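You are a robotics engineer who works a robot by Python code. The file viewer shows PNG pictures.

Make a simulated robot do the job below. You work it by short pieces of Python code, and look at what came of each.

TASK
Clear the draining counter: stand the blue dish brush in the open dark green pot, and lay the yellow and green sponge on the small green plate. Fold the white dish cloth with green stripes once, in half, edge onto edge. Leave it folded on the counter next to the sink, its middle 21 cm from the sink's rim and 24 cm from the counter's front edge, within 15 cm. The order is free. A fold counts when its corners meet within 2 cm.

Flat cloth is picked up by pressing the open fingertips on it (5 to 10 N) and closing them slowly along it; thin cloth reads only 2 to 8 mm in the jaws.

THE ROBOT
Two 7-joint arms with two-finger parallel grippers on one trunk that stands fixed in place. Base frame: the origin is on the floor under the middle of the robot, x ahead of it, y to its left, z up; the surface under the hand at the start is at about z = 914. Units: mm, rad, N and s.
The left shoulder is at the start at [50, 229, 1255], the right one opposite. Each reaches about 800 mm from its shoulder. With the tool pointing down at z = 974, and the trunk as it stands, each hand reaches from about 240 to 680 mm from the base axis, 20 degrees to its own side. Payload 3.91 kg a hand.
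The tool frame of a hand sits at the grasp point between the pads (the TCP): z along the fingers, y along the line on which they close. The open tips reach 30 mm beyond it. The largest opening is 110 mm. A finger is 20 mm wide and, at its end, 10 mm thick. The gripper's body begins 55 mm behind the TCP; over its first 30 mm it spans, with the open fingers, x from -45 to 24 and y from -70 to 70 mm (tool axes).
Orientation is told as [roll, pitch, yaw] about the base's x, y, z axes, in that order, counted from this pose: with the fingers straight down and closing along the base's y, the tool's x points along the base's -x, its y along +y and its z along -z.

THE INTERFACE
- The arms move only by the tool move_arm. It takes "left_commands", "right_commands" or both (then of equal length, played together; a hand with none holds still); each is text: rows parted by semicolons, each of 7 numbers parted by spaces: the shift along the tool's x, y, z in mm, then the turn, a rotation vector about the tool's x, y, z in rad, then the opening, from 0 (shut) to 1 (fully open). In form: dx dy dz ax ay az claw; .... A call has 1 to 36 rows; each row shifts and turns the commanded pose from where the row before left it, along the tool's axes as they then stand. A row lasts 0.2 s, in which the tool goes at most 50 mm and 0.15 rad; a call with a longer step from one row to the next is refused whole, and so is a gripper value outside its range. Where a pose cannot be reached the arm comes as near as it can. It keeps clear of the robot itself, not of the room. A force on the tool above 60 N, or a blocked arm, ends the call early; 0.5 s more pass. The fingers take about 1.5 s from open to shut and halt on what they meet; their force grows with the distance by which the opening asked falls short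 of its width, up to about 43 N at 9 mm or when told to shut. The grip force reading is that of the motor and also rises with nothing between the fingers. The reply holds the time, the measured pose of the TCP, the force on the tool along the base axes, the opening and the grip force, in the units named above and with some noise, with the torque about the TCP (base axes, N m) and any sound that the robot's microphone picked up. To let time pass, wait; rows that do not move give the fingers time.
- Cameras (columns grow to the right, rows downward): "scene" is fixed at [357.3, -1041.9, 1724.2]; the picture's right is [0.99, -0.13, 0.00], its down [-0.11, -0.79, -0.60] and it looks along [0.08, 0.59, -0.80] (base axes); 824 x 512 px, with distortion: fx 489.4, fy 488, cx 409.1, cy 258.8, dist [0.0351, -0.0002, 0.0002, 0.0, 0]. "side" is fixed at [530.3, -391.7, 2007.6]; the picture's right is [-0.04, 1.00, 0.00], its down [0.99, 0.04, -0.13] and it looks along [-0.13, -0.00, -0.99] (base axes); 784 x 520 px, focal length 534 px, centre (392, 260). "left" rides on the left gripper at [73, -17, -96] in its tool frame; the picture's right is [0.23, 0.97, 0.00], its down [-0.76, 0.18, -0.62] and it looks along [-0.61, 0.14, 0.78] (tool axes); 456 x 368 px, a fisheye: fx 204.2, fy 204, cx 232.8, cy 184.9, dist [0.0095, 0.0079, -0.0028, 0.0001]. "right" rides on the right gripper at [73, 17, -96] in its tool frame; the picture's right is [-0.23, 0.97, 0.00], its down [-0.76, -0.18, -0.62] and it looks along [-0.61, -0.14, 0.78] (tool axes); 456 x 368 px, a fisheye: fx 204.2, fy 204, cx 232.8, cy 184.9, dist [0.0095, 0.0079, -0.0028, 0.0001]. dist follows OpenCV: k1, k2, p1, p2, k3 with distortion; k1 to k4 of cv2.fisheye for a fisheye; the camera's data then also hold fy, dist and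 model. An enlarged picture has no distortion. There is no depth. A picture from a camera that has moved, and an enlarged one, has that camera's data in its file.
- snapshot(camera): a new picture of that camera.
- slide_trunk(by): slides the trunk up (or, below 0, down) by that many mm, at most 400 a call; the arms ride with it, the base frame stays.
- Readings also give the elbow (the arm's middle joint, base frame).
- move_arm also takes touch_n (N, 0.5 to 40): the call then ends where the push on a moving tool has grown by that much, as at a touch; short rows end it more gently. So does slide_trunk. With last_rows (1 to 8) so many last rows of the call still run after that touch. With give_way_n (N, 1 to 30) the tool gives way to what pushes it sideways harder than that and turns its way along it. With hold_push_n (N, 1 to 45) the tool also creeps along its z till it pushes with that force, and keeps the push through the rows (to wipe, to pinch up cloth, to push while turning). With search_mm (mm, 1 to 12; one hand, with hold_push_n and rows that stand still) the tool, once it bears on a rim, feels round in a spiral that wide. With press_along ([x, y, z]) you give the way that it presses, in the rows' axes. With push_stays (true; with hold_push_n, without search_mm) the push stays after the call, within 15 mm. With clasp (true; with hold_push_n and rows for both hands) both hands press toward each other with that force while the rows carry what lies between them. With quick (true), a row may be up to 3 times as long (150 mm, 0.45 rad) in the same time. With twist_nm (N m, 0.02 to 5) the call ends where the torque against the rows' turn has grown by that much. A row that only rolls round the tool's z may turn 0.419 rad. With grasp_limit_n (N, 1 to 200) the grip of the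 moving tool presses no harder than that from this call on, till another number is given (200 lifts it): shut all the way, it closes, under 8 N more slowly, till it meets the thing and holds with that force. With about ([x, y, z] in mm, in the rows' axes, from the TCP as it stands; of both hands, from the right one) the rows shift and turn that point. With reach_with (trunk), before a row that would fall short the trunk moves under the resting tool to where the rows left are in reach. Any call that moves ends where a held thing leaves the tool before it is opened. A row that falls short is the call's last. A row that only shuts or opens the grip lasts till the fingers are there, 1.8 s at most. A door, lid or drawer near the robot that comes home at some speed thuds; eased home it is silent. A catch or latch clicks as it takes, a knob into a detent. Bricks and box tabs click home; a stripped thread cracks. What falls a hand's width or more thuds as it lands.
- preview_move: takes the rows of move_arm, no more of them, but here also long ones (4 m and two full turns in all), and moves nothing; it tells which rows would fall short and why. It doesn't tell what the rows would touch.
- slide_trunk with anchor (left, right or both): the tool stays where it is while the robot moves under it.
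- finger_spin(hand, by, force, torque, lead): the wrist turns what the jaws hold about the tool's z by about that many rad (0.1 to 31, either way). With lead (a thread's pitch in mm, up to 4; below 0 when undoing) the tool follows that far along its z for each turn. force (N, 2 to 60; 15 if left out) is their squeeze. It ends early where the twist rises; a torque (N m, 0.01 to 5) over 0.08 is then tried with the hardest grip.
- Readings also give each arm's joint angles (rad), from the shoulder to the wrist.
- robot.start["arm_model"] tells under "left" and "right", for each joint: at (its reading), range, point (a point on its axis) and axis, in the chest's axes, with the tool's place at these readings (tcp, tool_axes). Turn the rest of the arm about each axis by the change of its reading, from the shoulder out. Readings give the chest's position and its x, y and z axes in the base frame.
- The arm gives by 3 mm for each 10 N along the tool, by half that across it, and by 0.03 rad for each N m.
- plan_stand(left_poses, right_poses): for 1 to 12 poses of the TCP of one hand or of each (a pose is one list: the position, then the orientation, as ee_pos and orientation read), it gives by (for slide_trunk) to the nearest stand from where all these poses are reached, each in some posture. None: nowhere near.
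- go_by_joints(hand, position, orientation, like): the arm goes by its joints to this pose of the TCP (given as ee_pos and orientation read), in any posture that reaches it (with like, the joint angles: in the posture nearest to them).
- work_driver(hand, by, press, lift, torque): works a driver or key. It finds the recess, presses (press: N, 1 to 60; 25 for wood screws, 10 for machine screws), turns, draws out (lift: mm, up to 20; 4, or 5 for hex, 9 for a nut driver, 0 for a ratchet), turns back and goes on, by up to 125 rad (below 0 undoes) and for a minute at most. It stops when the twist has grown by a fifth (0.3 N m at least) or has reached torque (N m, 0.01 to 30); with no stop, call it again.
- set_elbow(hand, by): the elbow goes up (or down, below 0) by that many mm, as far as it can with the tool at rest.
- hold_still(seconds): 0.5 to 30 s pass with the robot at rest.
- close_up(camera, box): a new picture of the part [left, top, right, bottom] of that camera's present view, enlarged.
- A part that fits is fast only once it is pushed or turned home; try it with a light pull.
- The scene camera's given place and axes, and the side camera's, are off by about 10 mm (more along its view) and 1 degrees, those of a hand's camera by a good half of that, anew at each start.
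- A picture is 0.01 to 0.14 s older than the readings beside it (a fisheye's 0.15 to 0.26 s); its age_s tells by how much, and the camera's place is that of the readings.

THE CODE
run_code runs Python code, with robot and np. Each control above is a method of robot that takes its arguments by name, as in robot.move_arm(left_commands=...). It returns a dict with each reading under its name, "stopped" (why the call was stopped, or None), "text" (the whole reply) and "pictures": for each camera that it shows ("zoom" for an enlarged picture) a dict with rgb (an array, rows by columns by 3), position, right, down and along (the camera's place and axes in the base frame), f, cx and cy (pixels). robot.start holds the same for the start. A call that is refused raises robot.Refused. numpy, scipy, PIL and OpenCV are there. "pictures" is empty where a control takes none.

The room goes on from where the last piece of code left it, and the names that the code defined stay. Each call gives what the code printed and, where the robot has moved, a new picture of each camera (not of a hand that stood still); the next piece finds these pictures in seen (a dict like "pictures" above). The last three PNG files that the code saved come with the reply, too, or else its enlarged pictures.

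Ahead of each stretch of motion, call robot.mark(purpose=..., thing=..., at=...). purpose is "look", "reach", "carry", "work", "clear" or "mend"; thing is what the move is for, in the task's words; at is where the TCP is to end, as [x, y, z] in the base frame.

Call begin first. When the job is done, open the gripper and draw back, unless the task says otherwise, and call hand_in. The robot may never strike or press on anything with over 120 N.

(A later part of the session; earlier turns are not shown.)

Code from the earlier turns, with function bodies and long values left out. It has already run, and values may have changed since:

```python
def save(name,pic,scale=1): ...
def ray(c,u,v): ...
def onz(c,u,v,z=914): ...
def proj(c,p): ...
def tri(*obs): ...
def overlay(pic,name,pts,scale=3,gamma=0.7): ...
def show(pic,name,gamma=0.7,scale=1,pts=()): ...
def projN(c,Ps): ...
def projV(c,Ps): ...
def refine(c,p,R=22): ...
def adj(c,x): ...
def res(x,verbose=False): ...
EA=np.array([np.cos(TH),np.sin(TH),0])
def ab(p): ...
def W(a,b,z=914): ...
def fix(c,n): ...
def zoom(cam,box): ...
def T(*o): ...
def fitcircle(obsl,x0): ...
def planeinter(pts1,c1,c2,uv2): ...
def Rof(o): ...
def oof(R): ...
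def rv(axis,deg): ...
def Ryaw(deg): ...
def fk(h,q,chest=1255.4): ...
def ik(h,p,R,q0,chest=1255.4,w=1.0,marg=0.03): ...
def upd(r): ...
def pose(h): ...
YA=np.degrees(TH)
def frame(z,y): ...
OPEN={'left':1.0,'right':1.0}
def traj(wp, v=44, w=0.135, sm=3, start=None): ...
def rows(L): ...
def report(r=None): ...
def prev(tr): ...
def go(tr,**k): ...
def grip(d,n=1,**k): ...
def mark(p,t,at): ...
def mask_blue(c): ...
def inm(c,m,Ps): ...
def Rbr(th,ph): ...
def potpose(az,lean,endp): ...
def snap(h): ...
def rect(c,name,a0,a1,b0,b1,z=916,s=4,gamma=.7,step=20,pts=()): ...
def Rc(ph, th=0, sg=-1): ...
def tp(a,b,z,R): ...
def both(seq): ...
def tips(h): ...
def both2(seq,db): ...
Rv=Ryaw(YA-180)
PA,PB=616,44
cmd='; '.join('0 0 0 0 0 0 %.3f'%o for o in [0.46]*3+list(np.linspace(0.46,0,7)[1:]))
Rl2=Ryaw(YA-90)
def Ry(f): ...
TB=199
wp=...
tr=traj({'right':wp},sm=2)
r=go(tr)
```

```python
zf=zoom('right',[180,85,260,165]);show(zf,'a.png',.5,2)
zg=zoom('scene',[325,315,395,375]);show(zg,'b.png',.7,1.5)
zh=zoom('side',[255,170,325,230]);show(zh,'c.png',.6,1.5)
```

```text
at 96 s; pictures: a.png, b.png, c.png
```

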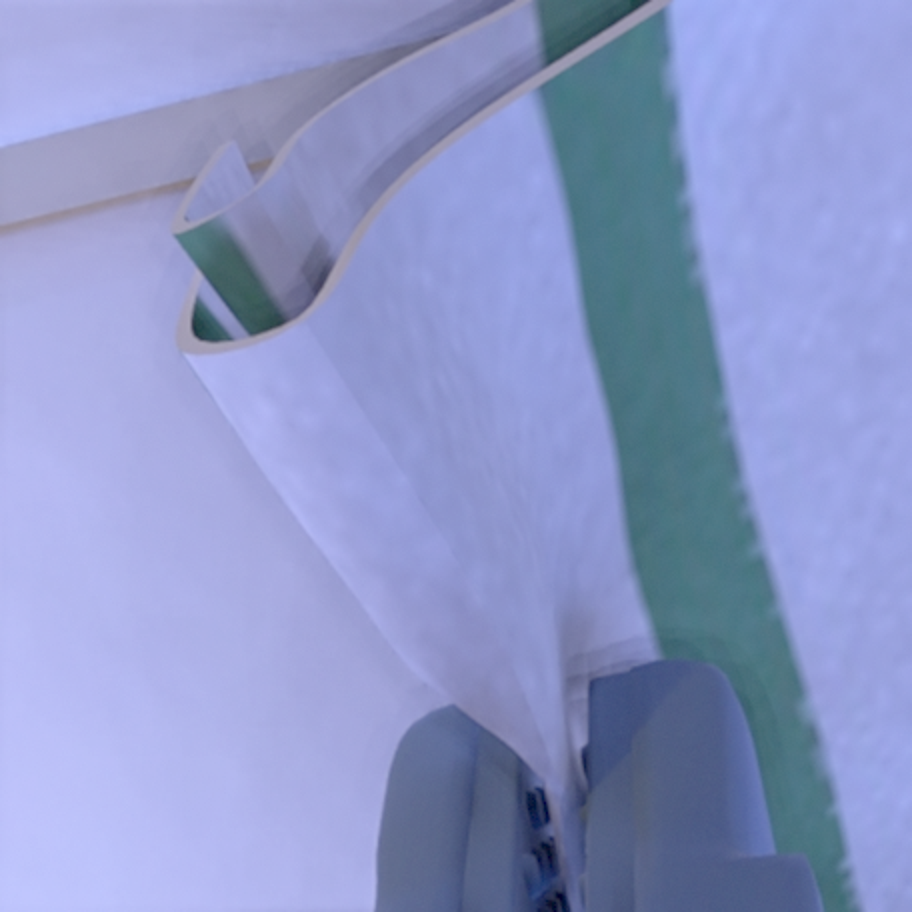

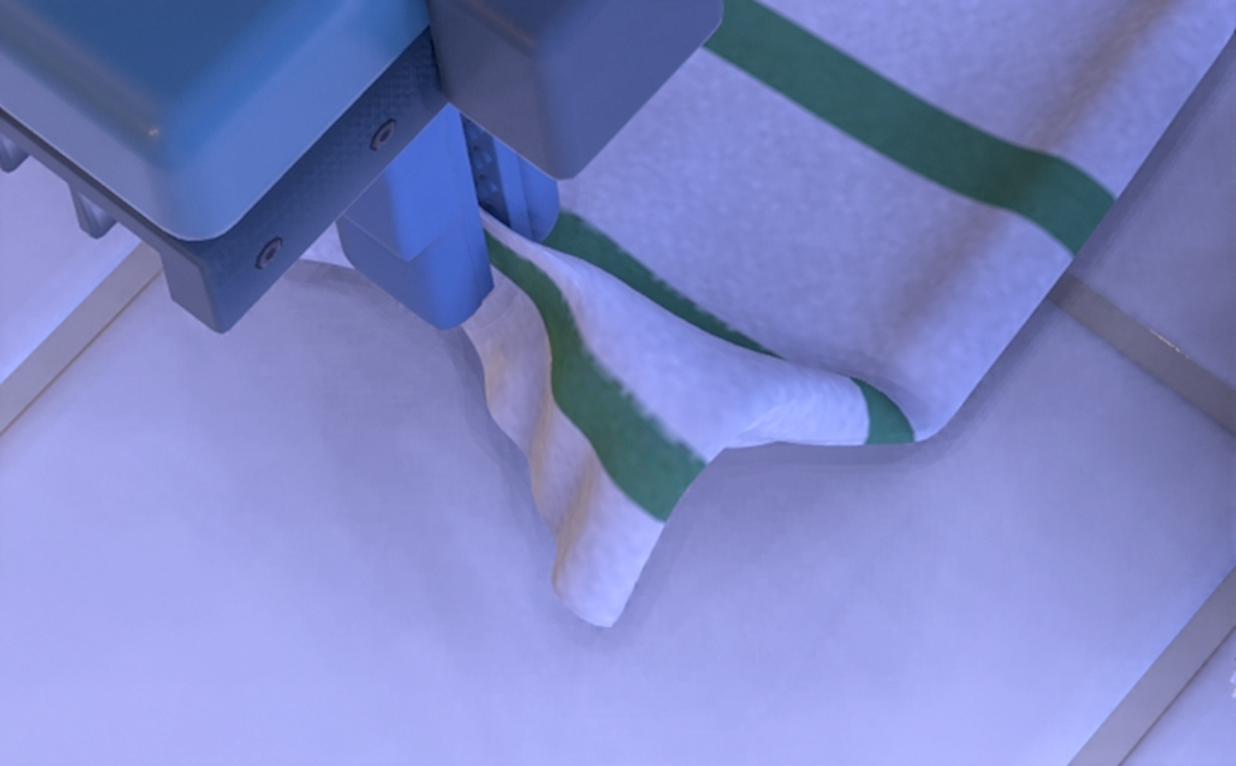

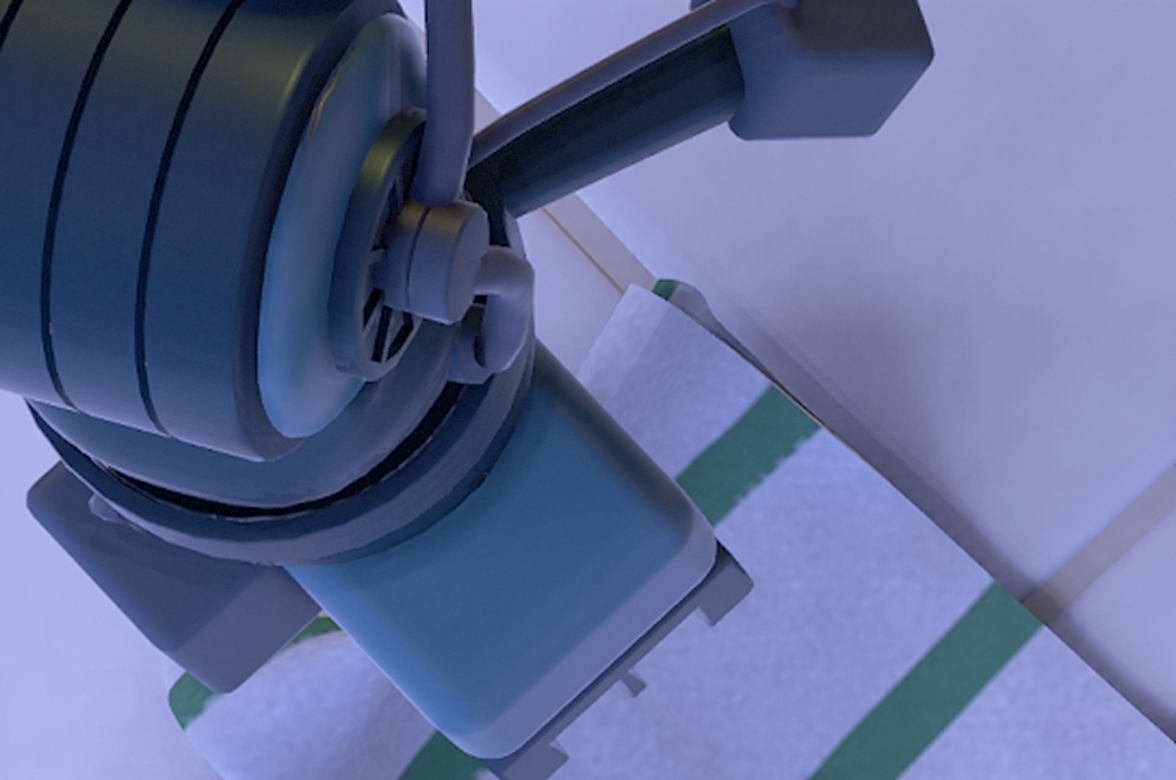

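```python
print(T((zf,178/2,235/2),(zh,660/1.5,281/1.5)),ab(onz(zf,233/2,143/2,915)))
wp=[(tp(104,200,931,Rl2),Rl2,0,6),(tp(121,200,918.5,Rl2),Rl2,0,6)]
r=go(traj({'right':wp},sm=1))
print(tips('right'))
zf=zoom('right',[150,60,290,180]);show(zf,'a.png',.5,2)
zg=zoom('scene',[320,295,420,375]);show(zg,'b.png',.7,1.5)
```

```text
('xyz', array([ 252.47, -602.85,  952.14]), 'ab', array([ 85.78, 153.87, 952.14]), 0.5) [ 82.11 157.02 915.  ]
stopped: None t 97.4
left xyz [ 415.2  -16.6 1166. ] ab [ 615.81 -144.84 1166.  ] rpy [  0.4   0.  -29.9] F [0.3, -0.1, -0.3] w 108.6 gf 0.1 q [ 1.71  0.2  -1.42  1.61 -1.43  1.75 -2.23] elb [353.5, 274.9, 1303.0]
right xyz [ 310.2 -609.3  949.6] ab [121.98 199.31 949.6 ] rpy [ -0.3  -0.2 -44.9] F [0.0, -0.7, 4.6] w 3.3 gf 29.0 q [ 1.2   1.66 -1.62  1.5  -1.51  1.16 -2.54] elb [39.7, -539.1, 1259.5]
chest [-0.5, 0.5, 1255.7]
[121.83 199.4  919.6 ]
at 97 s; pictures: scene, right, side, a.png, b.png
```

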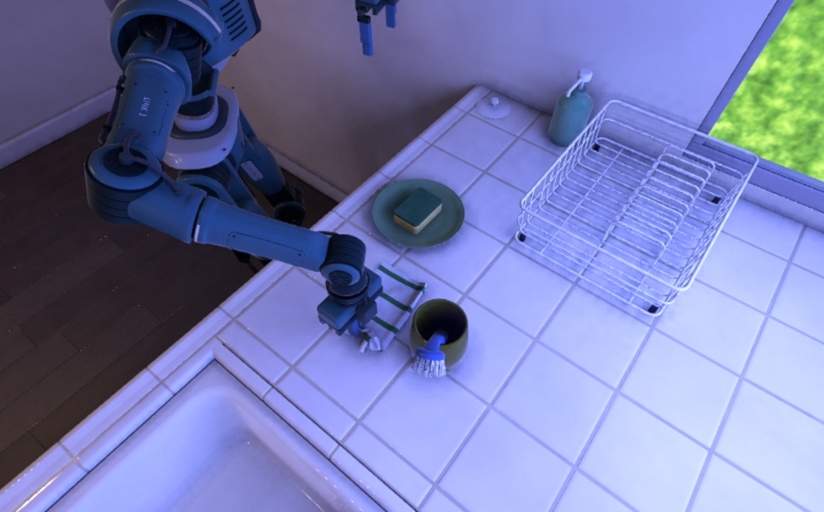

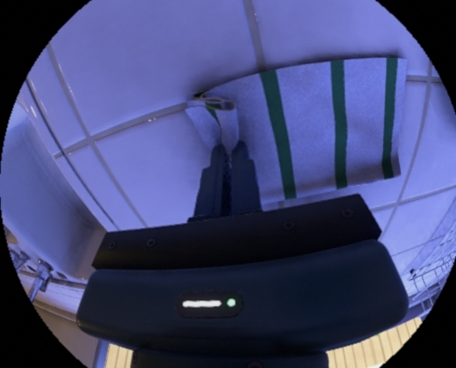

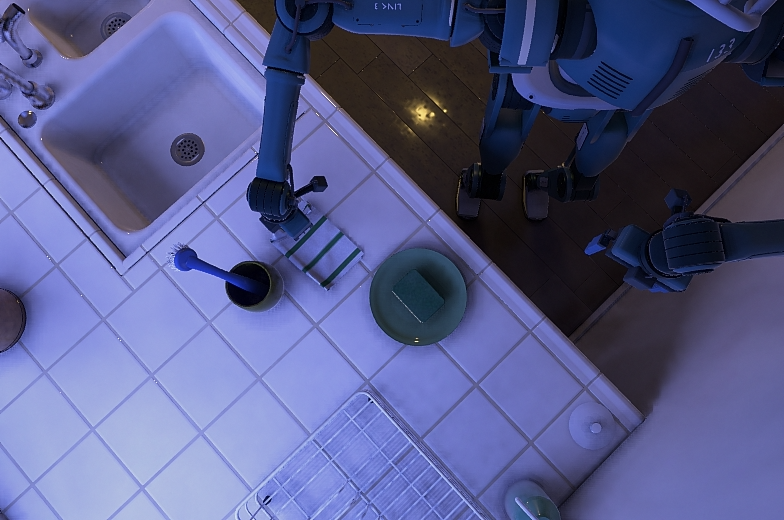

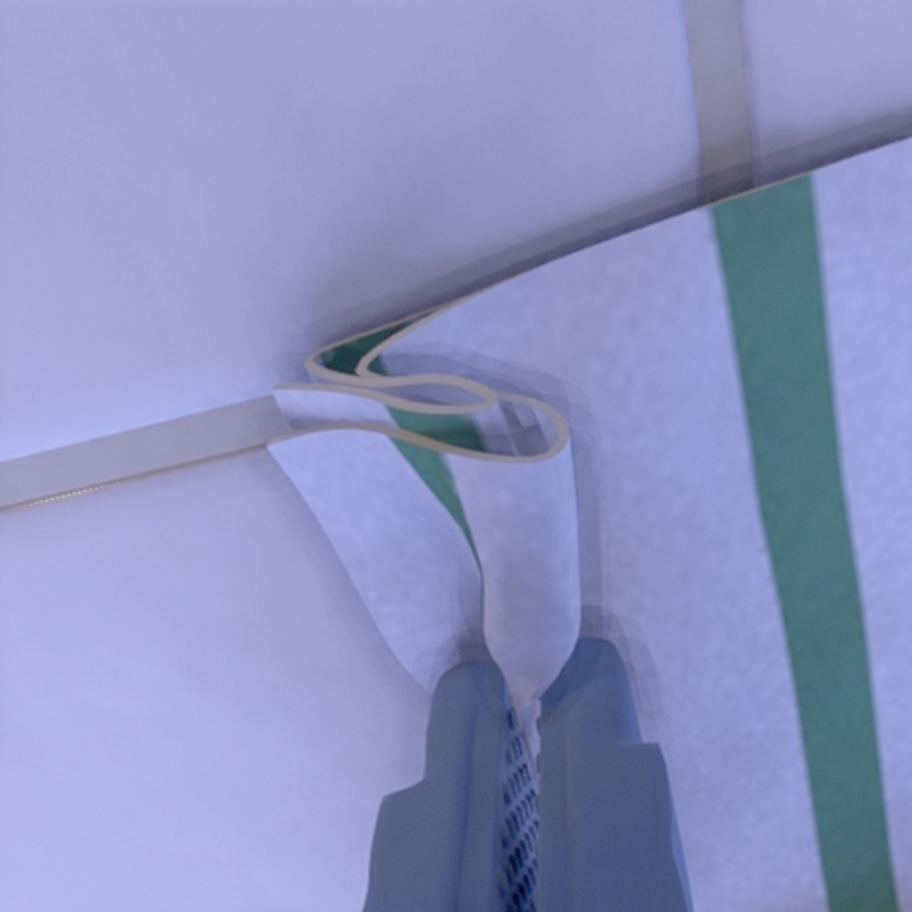

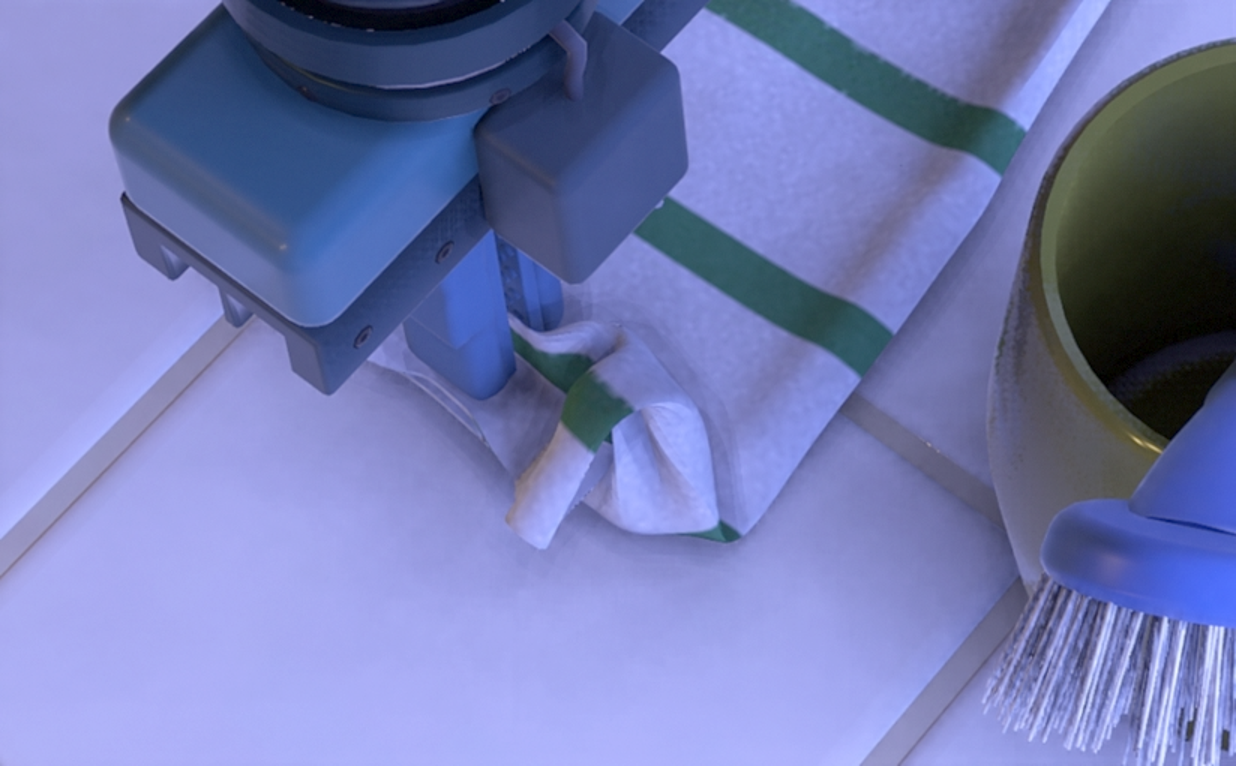

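```python
mark('work','the white dish cloth with green stripes',tp(58,200,917,Rl2))
wp=[(tp(117,200,922,Rl2),Rl2,0,5),(tp(100,200,921,Rl2),Rl2,0,7),(tp(85,200,919.5,Rl2),Rl2,0,7)]
r=go(traj({'right':wp},sm=1))
print(tips('right'))
zf=zoom('right',[140,50,320,200]);show(zf,'a.png',.5,2)
zg=zoom('scene',[305,295,420,385]);show(zg,'b.png',.7,1.5)
rect(zoom('side',[180,130,400,330]),'c.png',-20,340,80,320,s=3)
```

```text
stopped: None t 99.4
left xyz [ 415.1  -16.4 1166.3] ab [ 615.89 -145.06 1166.3 ] rpy [  0.4   0.  -29.9] F [-0.3, 0.0, -0.4] w 108.6 gf 0.1 q [ 1.71  0.2  -1.42  1.61 -1.43  1.75 -2.23] elb [353.5, 274.9, 1303.0]
right xyz [ 286.  -635.   949.8] ab [ 86.69 200.32 949.8 ] rpy [  0.2  -0.1 -44.8] F [0.3, 1.0, 3.7] w 3.3 gf 29.3 q [ 1.18  1.71 -1.63  1.44 -1.45  1.13 -2.65] elb [30.1, -540.9, 1263.8]
chest [-0.6, 0.7, 1255.7]
[ 86.81 200.38 919.8 ]
at 100 s; pictures: scene, right, side, a.png, b.png, c.png
```

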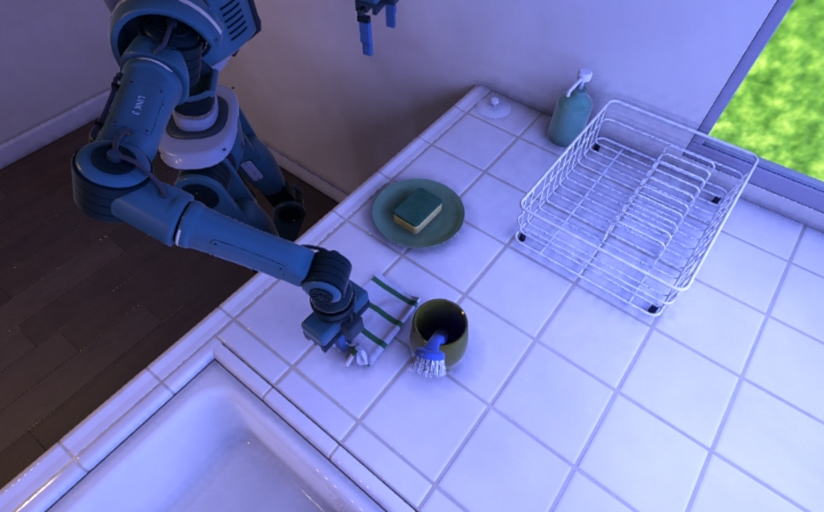

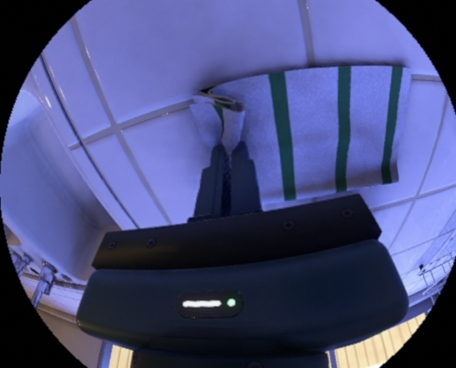

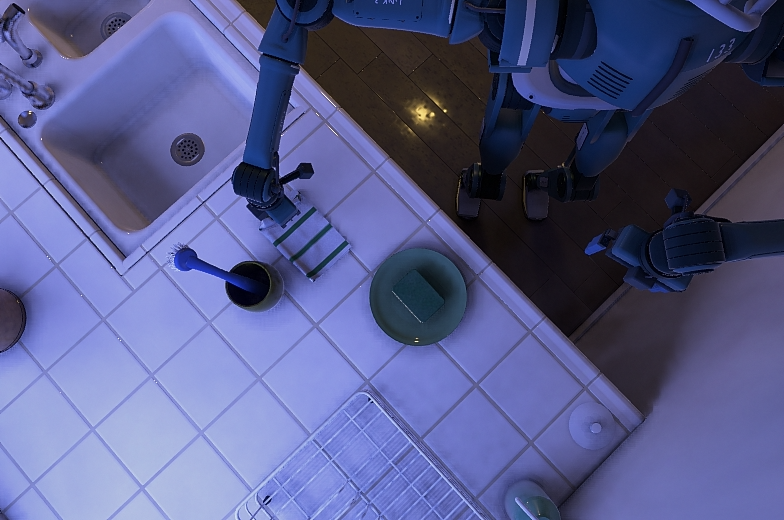

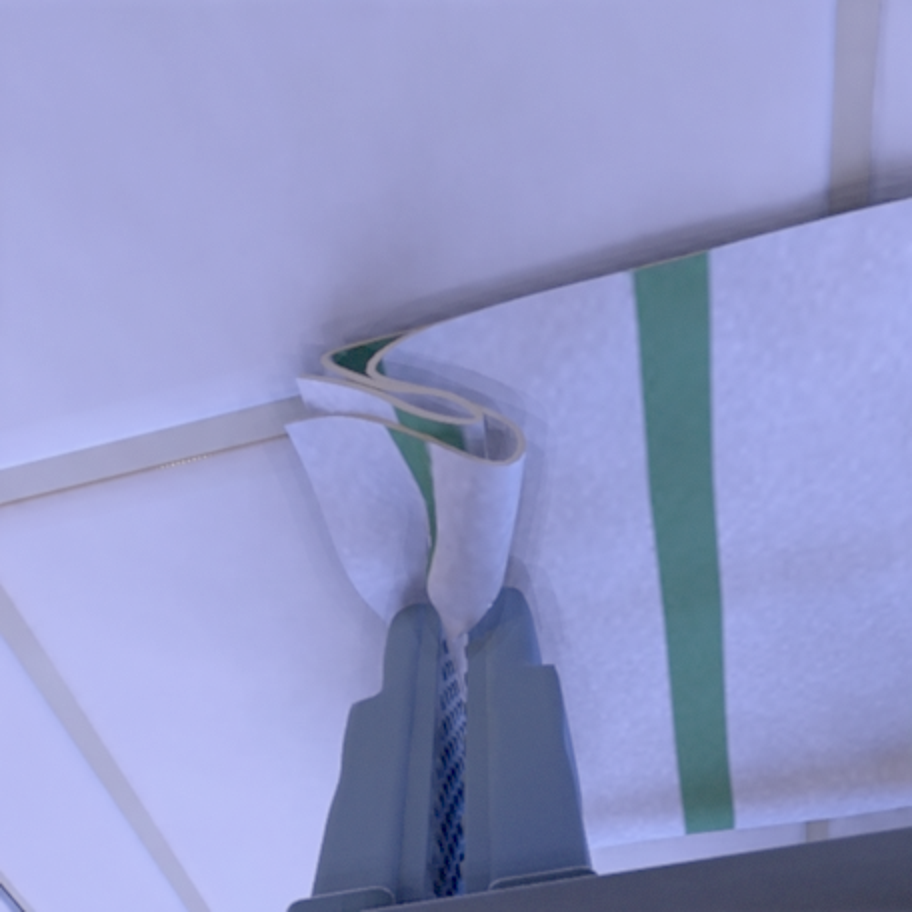

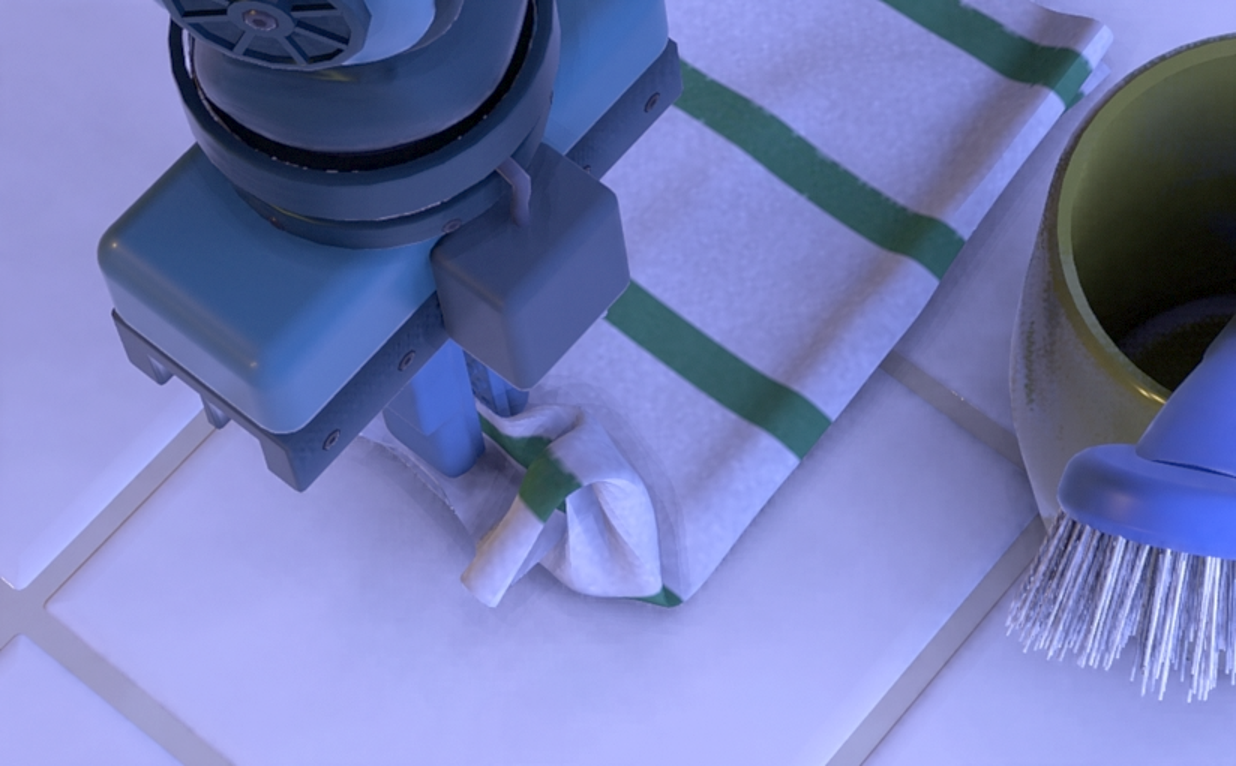

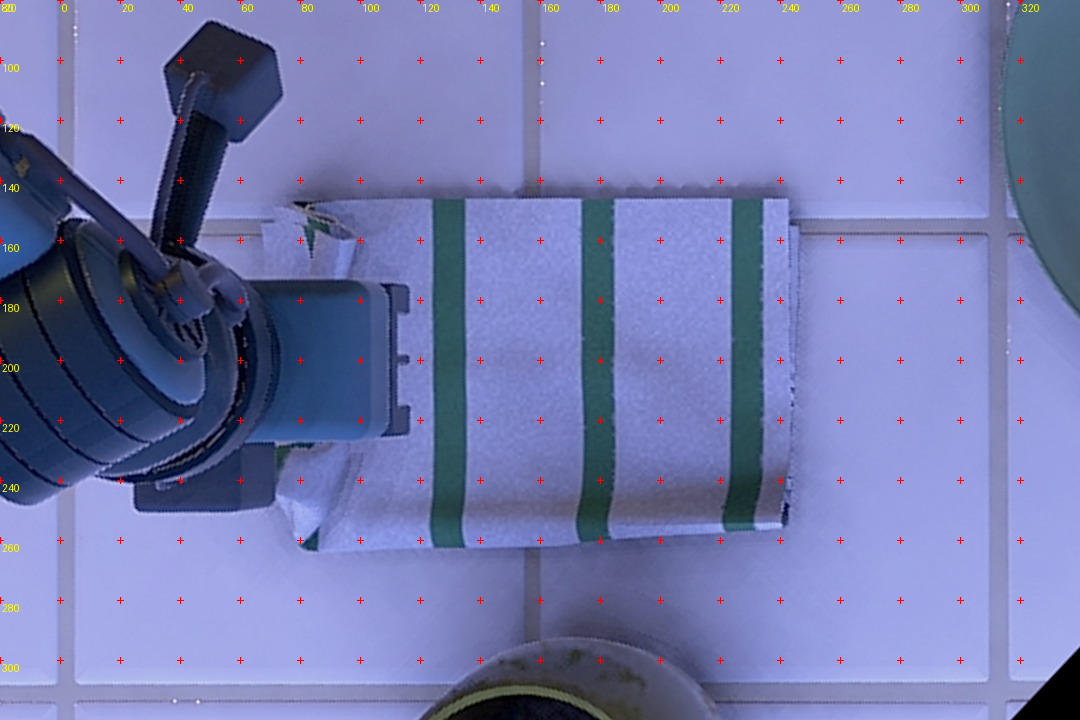

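```python
mark('mend','the white dish cloth with green stripes',tp(67,200,919,Rl2))
wp=[(tp(85,200,933,Rl2),Rl2,0,7),(tp(74,200,932,Rl2),Rl2,0,7),(tp(68,200,923,Rl2),Rl2,0,6)]
r=go(traj({'right':wp},sm=1))
print(tips('right'))
zf=zoom('right',[140,50,320,200]);show(zf,'a.png',.5,2)
zg=zoom('scene',[305,295,420,385]);show(zg,'b.png',.7,1.5)
rect(zoom('side',[180,130,400,330]),'c.png',-20,340,80,320,s=3)
```

```text
stopped: None t 101.3
left xyz [ 415.1  -16.5 1166.3] ab [ 615.81 -144.99 1166.3 ] rpy [  0.4   0.  -29.9] F [0.9, -1.2, -0.8] w 108.6 gf 0.0 q [ 1.72  0.2  -1.42  1.61 -1.42  1.75 -2.23] elb [353.3, 271.9, 1300.7]
right xyz [ 270.7 -649.4  952.7] ab [ 65.69 199.65 952.7 ] rpy [ -0.    0.4 -45.5] F [0.3, 0.7, 3.0] w 3.1 gf 28.7 q [ 1.22  1.74 -1.66  1.42 -1.44  1.16 -2.7 ] elb [18.1, -539.3, 1262.7]
chest [-0.5, 0.2, 1252.0]
[ 65.69 199.44 922.7 ]
at 101 s; pictures: scene, right, side, a.png, b.png, c.png
```

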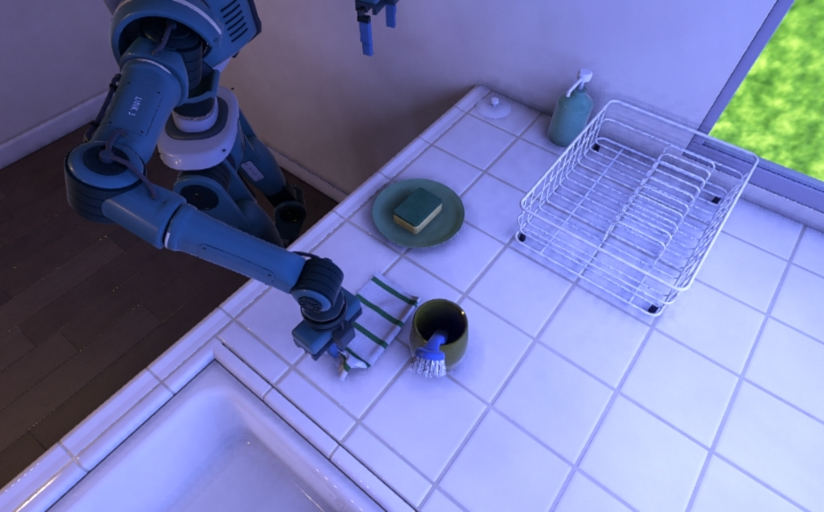

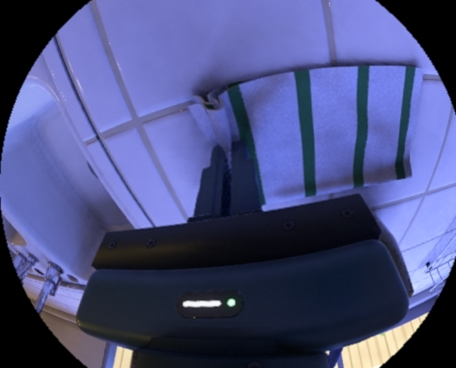

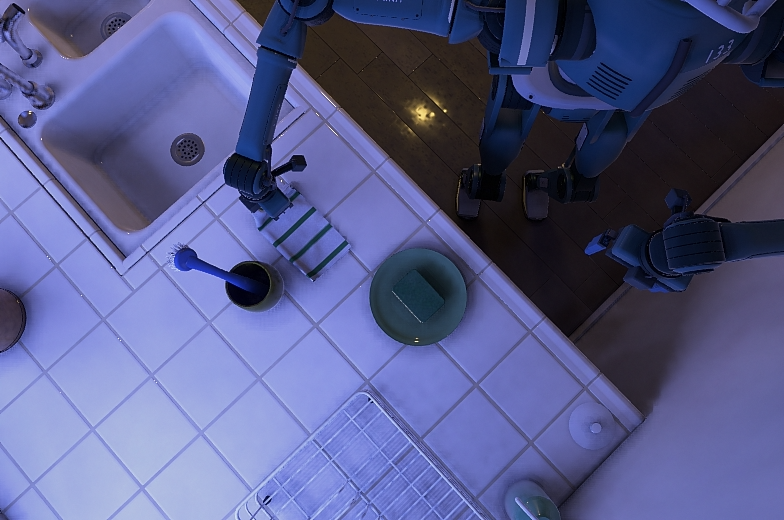

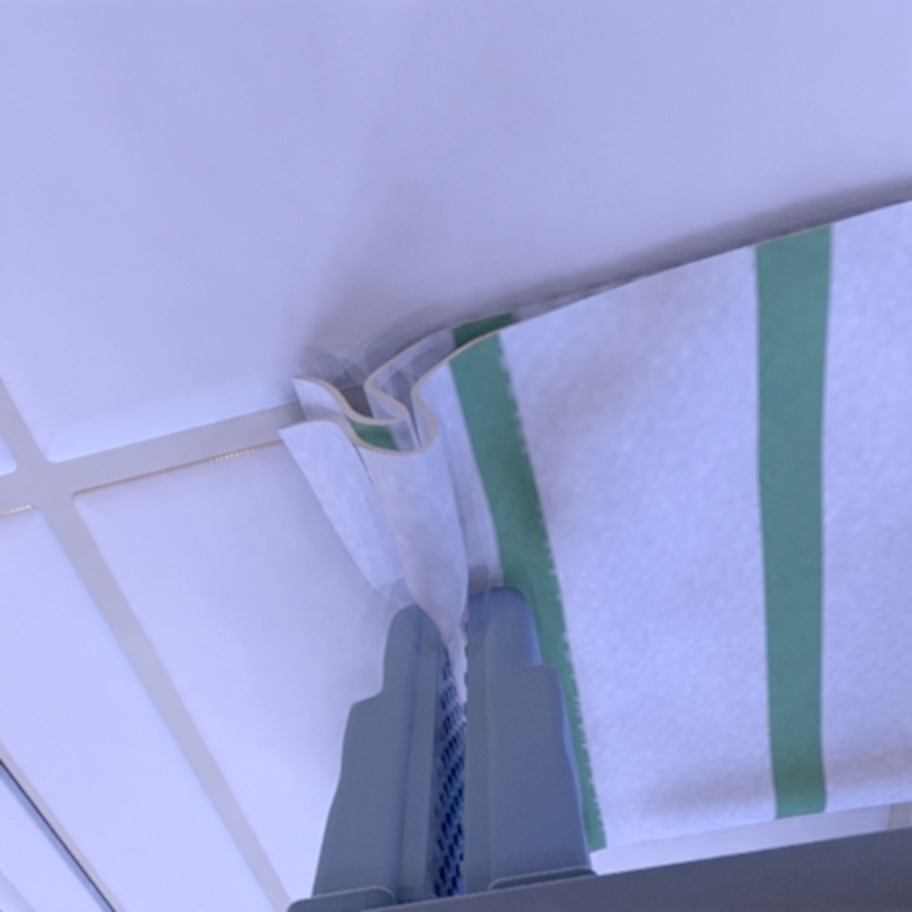

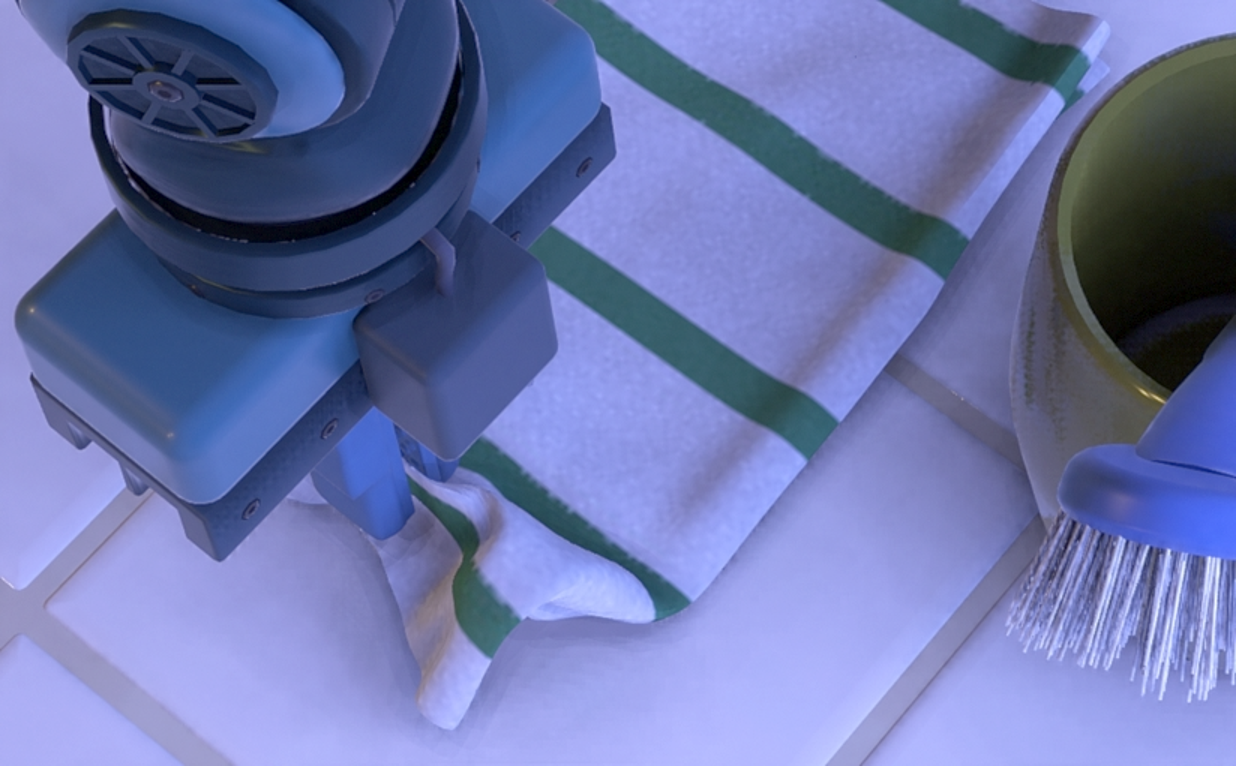

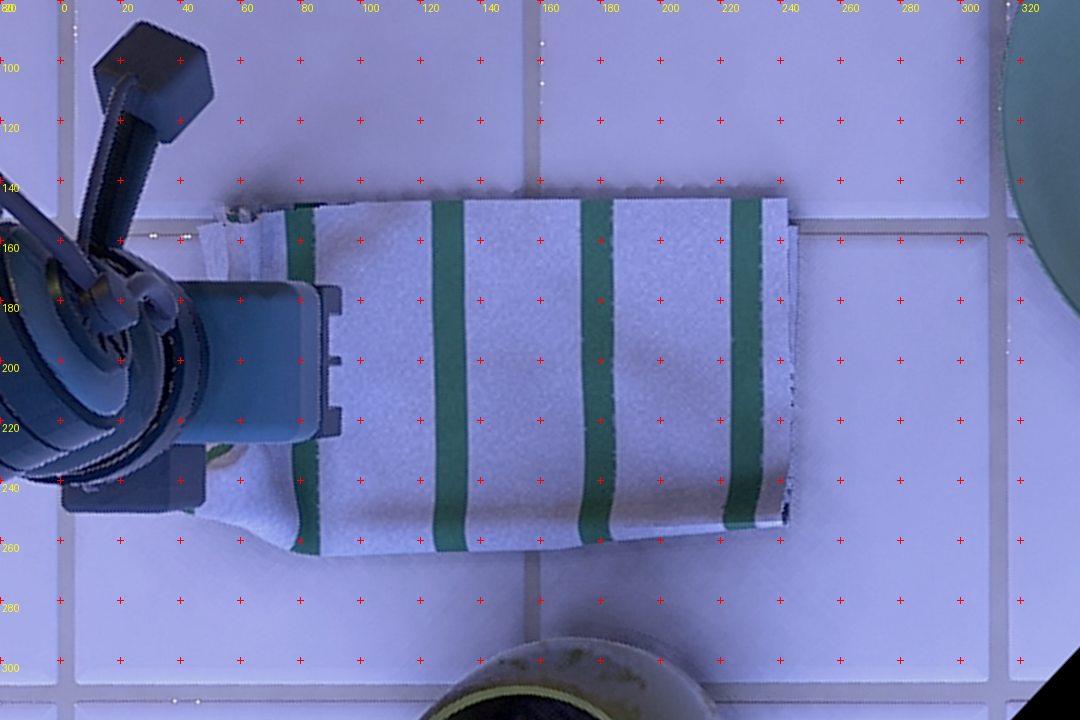

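```python
mark('work','the white dish cloth with green stripes',tp(42,200,917,Rl2))
p,R=pose('right');dv=R.T@(-EA)*3.0
L=['0 0 0 0 0 0 0']*4+['%.2f %.2f 0 0 0 0 %.3f'%(dv[0],dv[1],o) for o in np.linspace(0.03,0.46,9)[1:]]+['0 0 0 0 0 0 0.46']
r=upd(robot.move_arm(right_commands='; '.join(L),hold_push_n=5));OPEN['right']=0.46;report(r)
print(tips('right'))
zf=zoom('right',[110,40,340,220]);show(zf,'a.png',.5,2)
zg=zoom('scene',[295,295,420,395]);show(zg,'b.png',.7,1.5)
rect(zoom('side',[180,130,400,330]),'c.png',-40,320,80,320,s=3)
```

```text
stopped: None t 104.3
left xyz [ 415.3  -16.8 1166.2] ab [ 615.74 -144.63 1166.2 ] rpy [  0.4   0.  -29.9] F [0.4, 0.1, 0.1] w 108.6 gf 0.1 q [ 1.72  0.2  -1.42  1.61 -1.42  1.75 -2.23] elb [353.3, 271.9, 1300.7]
right xyz [ 253.8 -666.1  951.8] ab [ 41.93 199.48 951.8 ] rpy [  0.2   0.  -45.3] F [0.4, -0.4, 0.0] w 50.9 gf 0.2 q [ 1.2   1.77 -1.67  1.39 -1.4   1.13 -2.77] elb [11.6, -536.1, 1263.7]
chest [-0.4, -0.1, 1252.0]
[ 42.02 199.48 921.8 ]
at 104 s; pictures: scene, right, side, a.png, b.png, c.png
```

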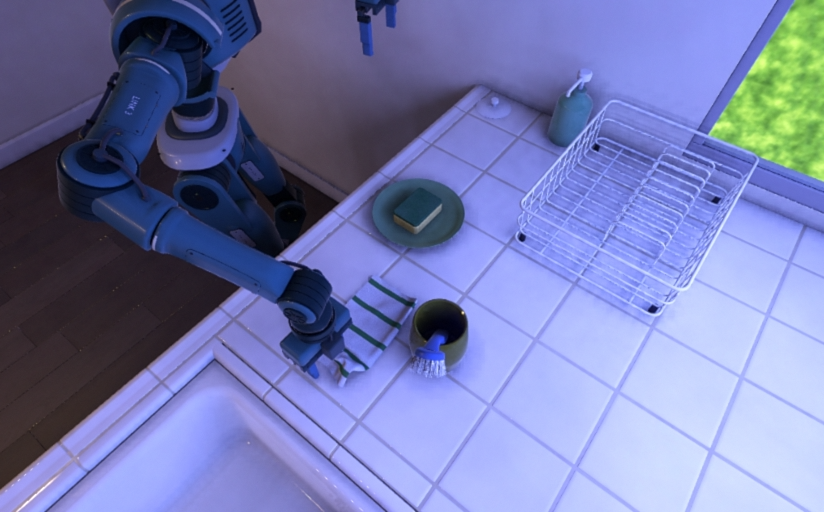

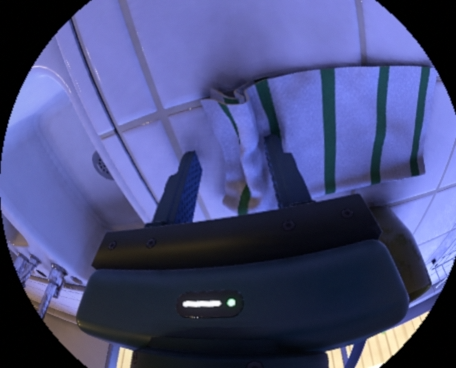

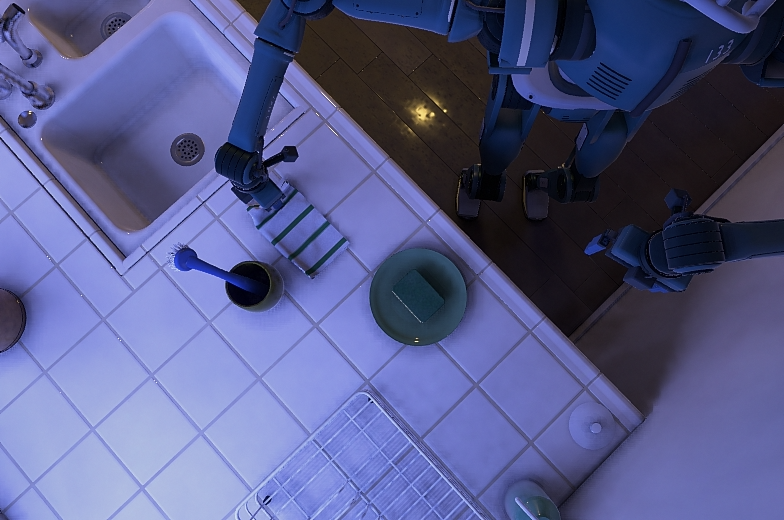

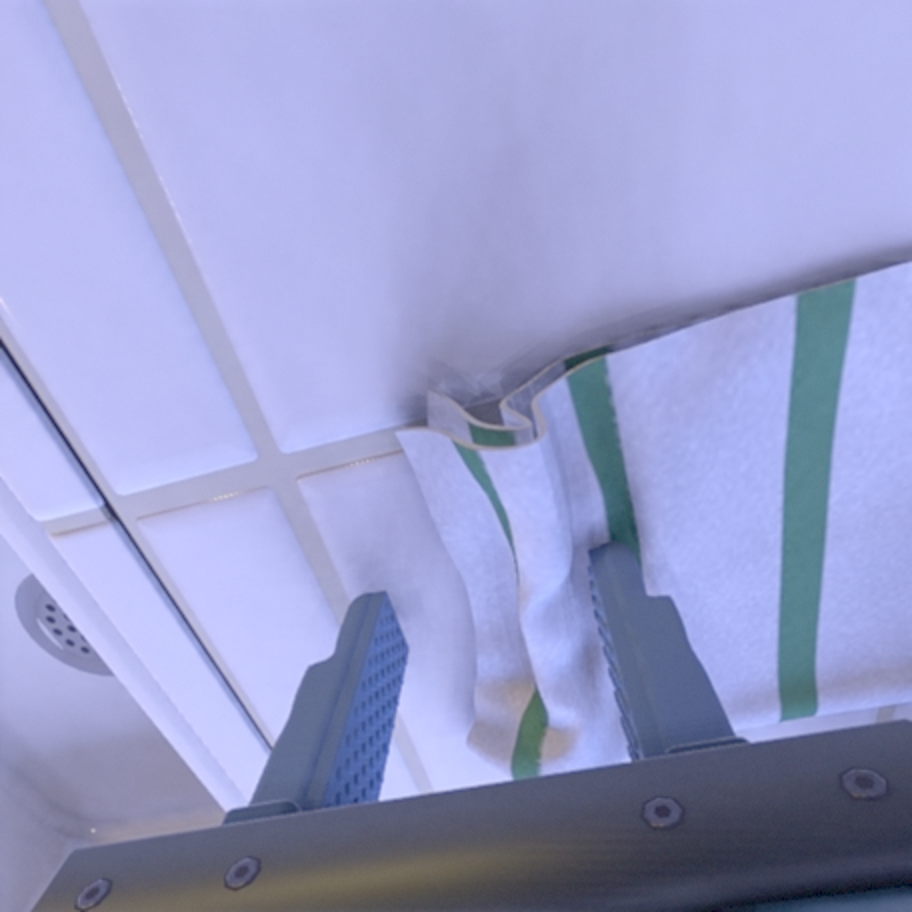

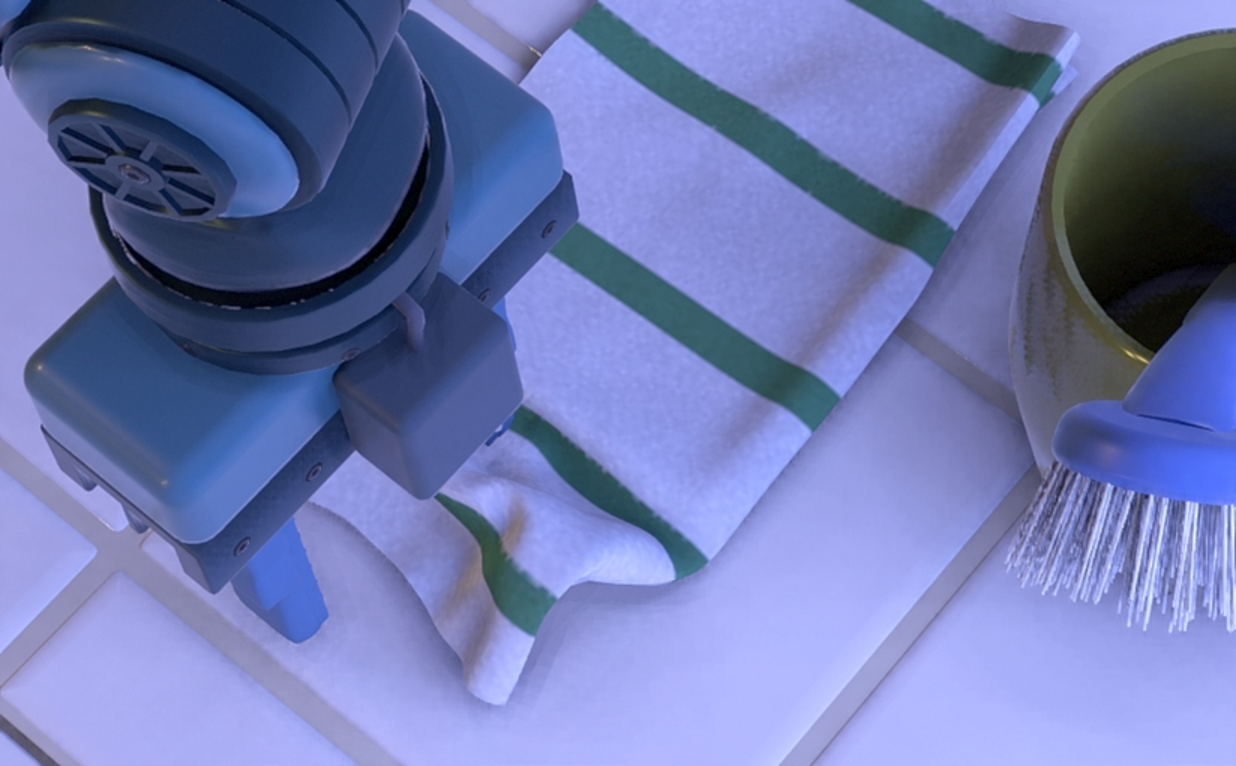

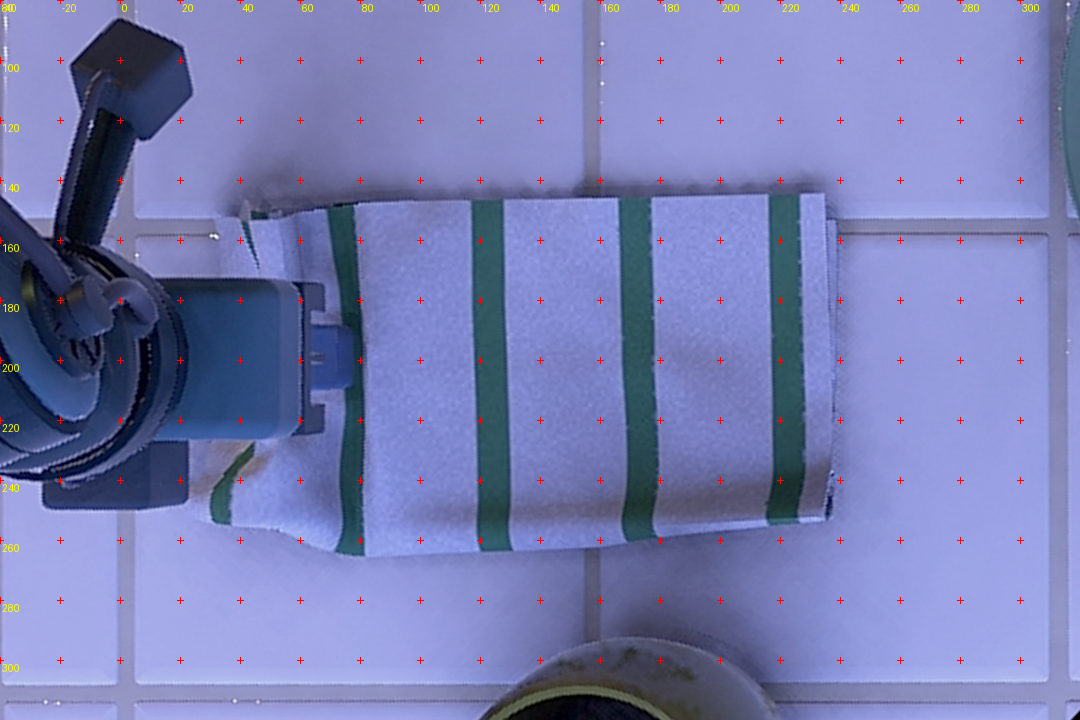

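```python
def curvetri(c1,pts1,s1,c2,poly2,s2):
    poly=np.array(poly2,float)/s2;t=np.linspace(0,len(poly)-1,200)
    Q=np.stack([np.interp(t,np.arange(len(poly)),poly[:,k]) for k in(0,1)],1)
    for u,v in pts1:
        best=min((tri((c1,u/s1,v/s1),(c2,*q)) for q in Q),key=lambda x:x[1][0])
        print(ab(best[0]),round(best[1][0],1))
print('edge');curvetri(zf,[(420,490),(440,535),(462,578),(472,615),(476,680),(468,745)],2,zg,[(312,505),(345,520),(380,552),(410,590),(432,628),(461,662),(470,695)],1.5)
print('stripe1');curvetri(zf,[(505,520),(516,580),(522,640),(536,690),(546,725)],2,zg,[(438,493),(470,505),(495,530),(512,565),(555,598)],1.5)
zs3=zoom('side',[262,168,312,212])
print('corner',T((zf,398/2,432/2),(zs3,*proj(zs3,W(33,152,916)))))
show(zs3,'a.png',.6,1.5);zf2=zoom('right',[185,75,275,130]);show(zf2,'b.png',.5,2)
```

```text
edge
[ 33.91 175.48 902.63] 5.2
[ 34.45 182.42 914.04] 1.4
[ 36.34 192.7  918.95] 0.0
[ 35.96 204.57 918.56] 0.0
[ 28.23 237.34 904.41] 0.0
[ 25.41 241.1  931.06] 0.0
stripe1
[ 55.13 193.1  892.74] 6.7
[ 53.01 201.95 911.58] 3.7
[ 50.42 209.71 929.08] 1.7
[ 50.28 217.97 939.97] 0.0
[ 50.61 230.66 939.93] 0.0
corner ('xyz', array([ 214.9 , -638.91,  921.35]), 'ab', array([ 33.72, 152.73, 921.35]), 1.3)
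at 104 s; pictures: a.png, b.png
```

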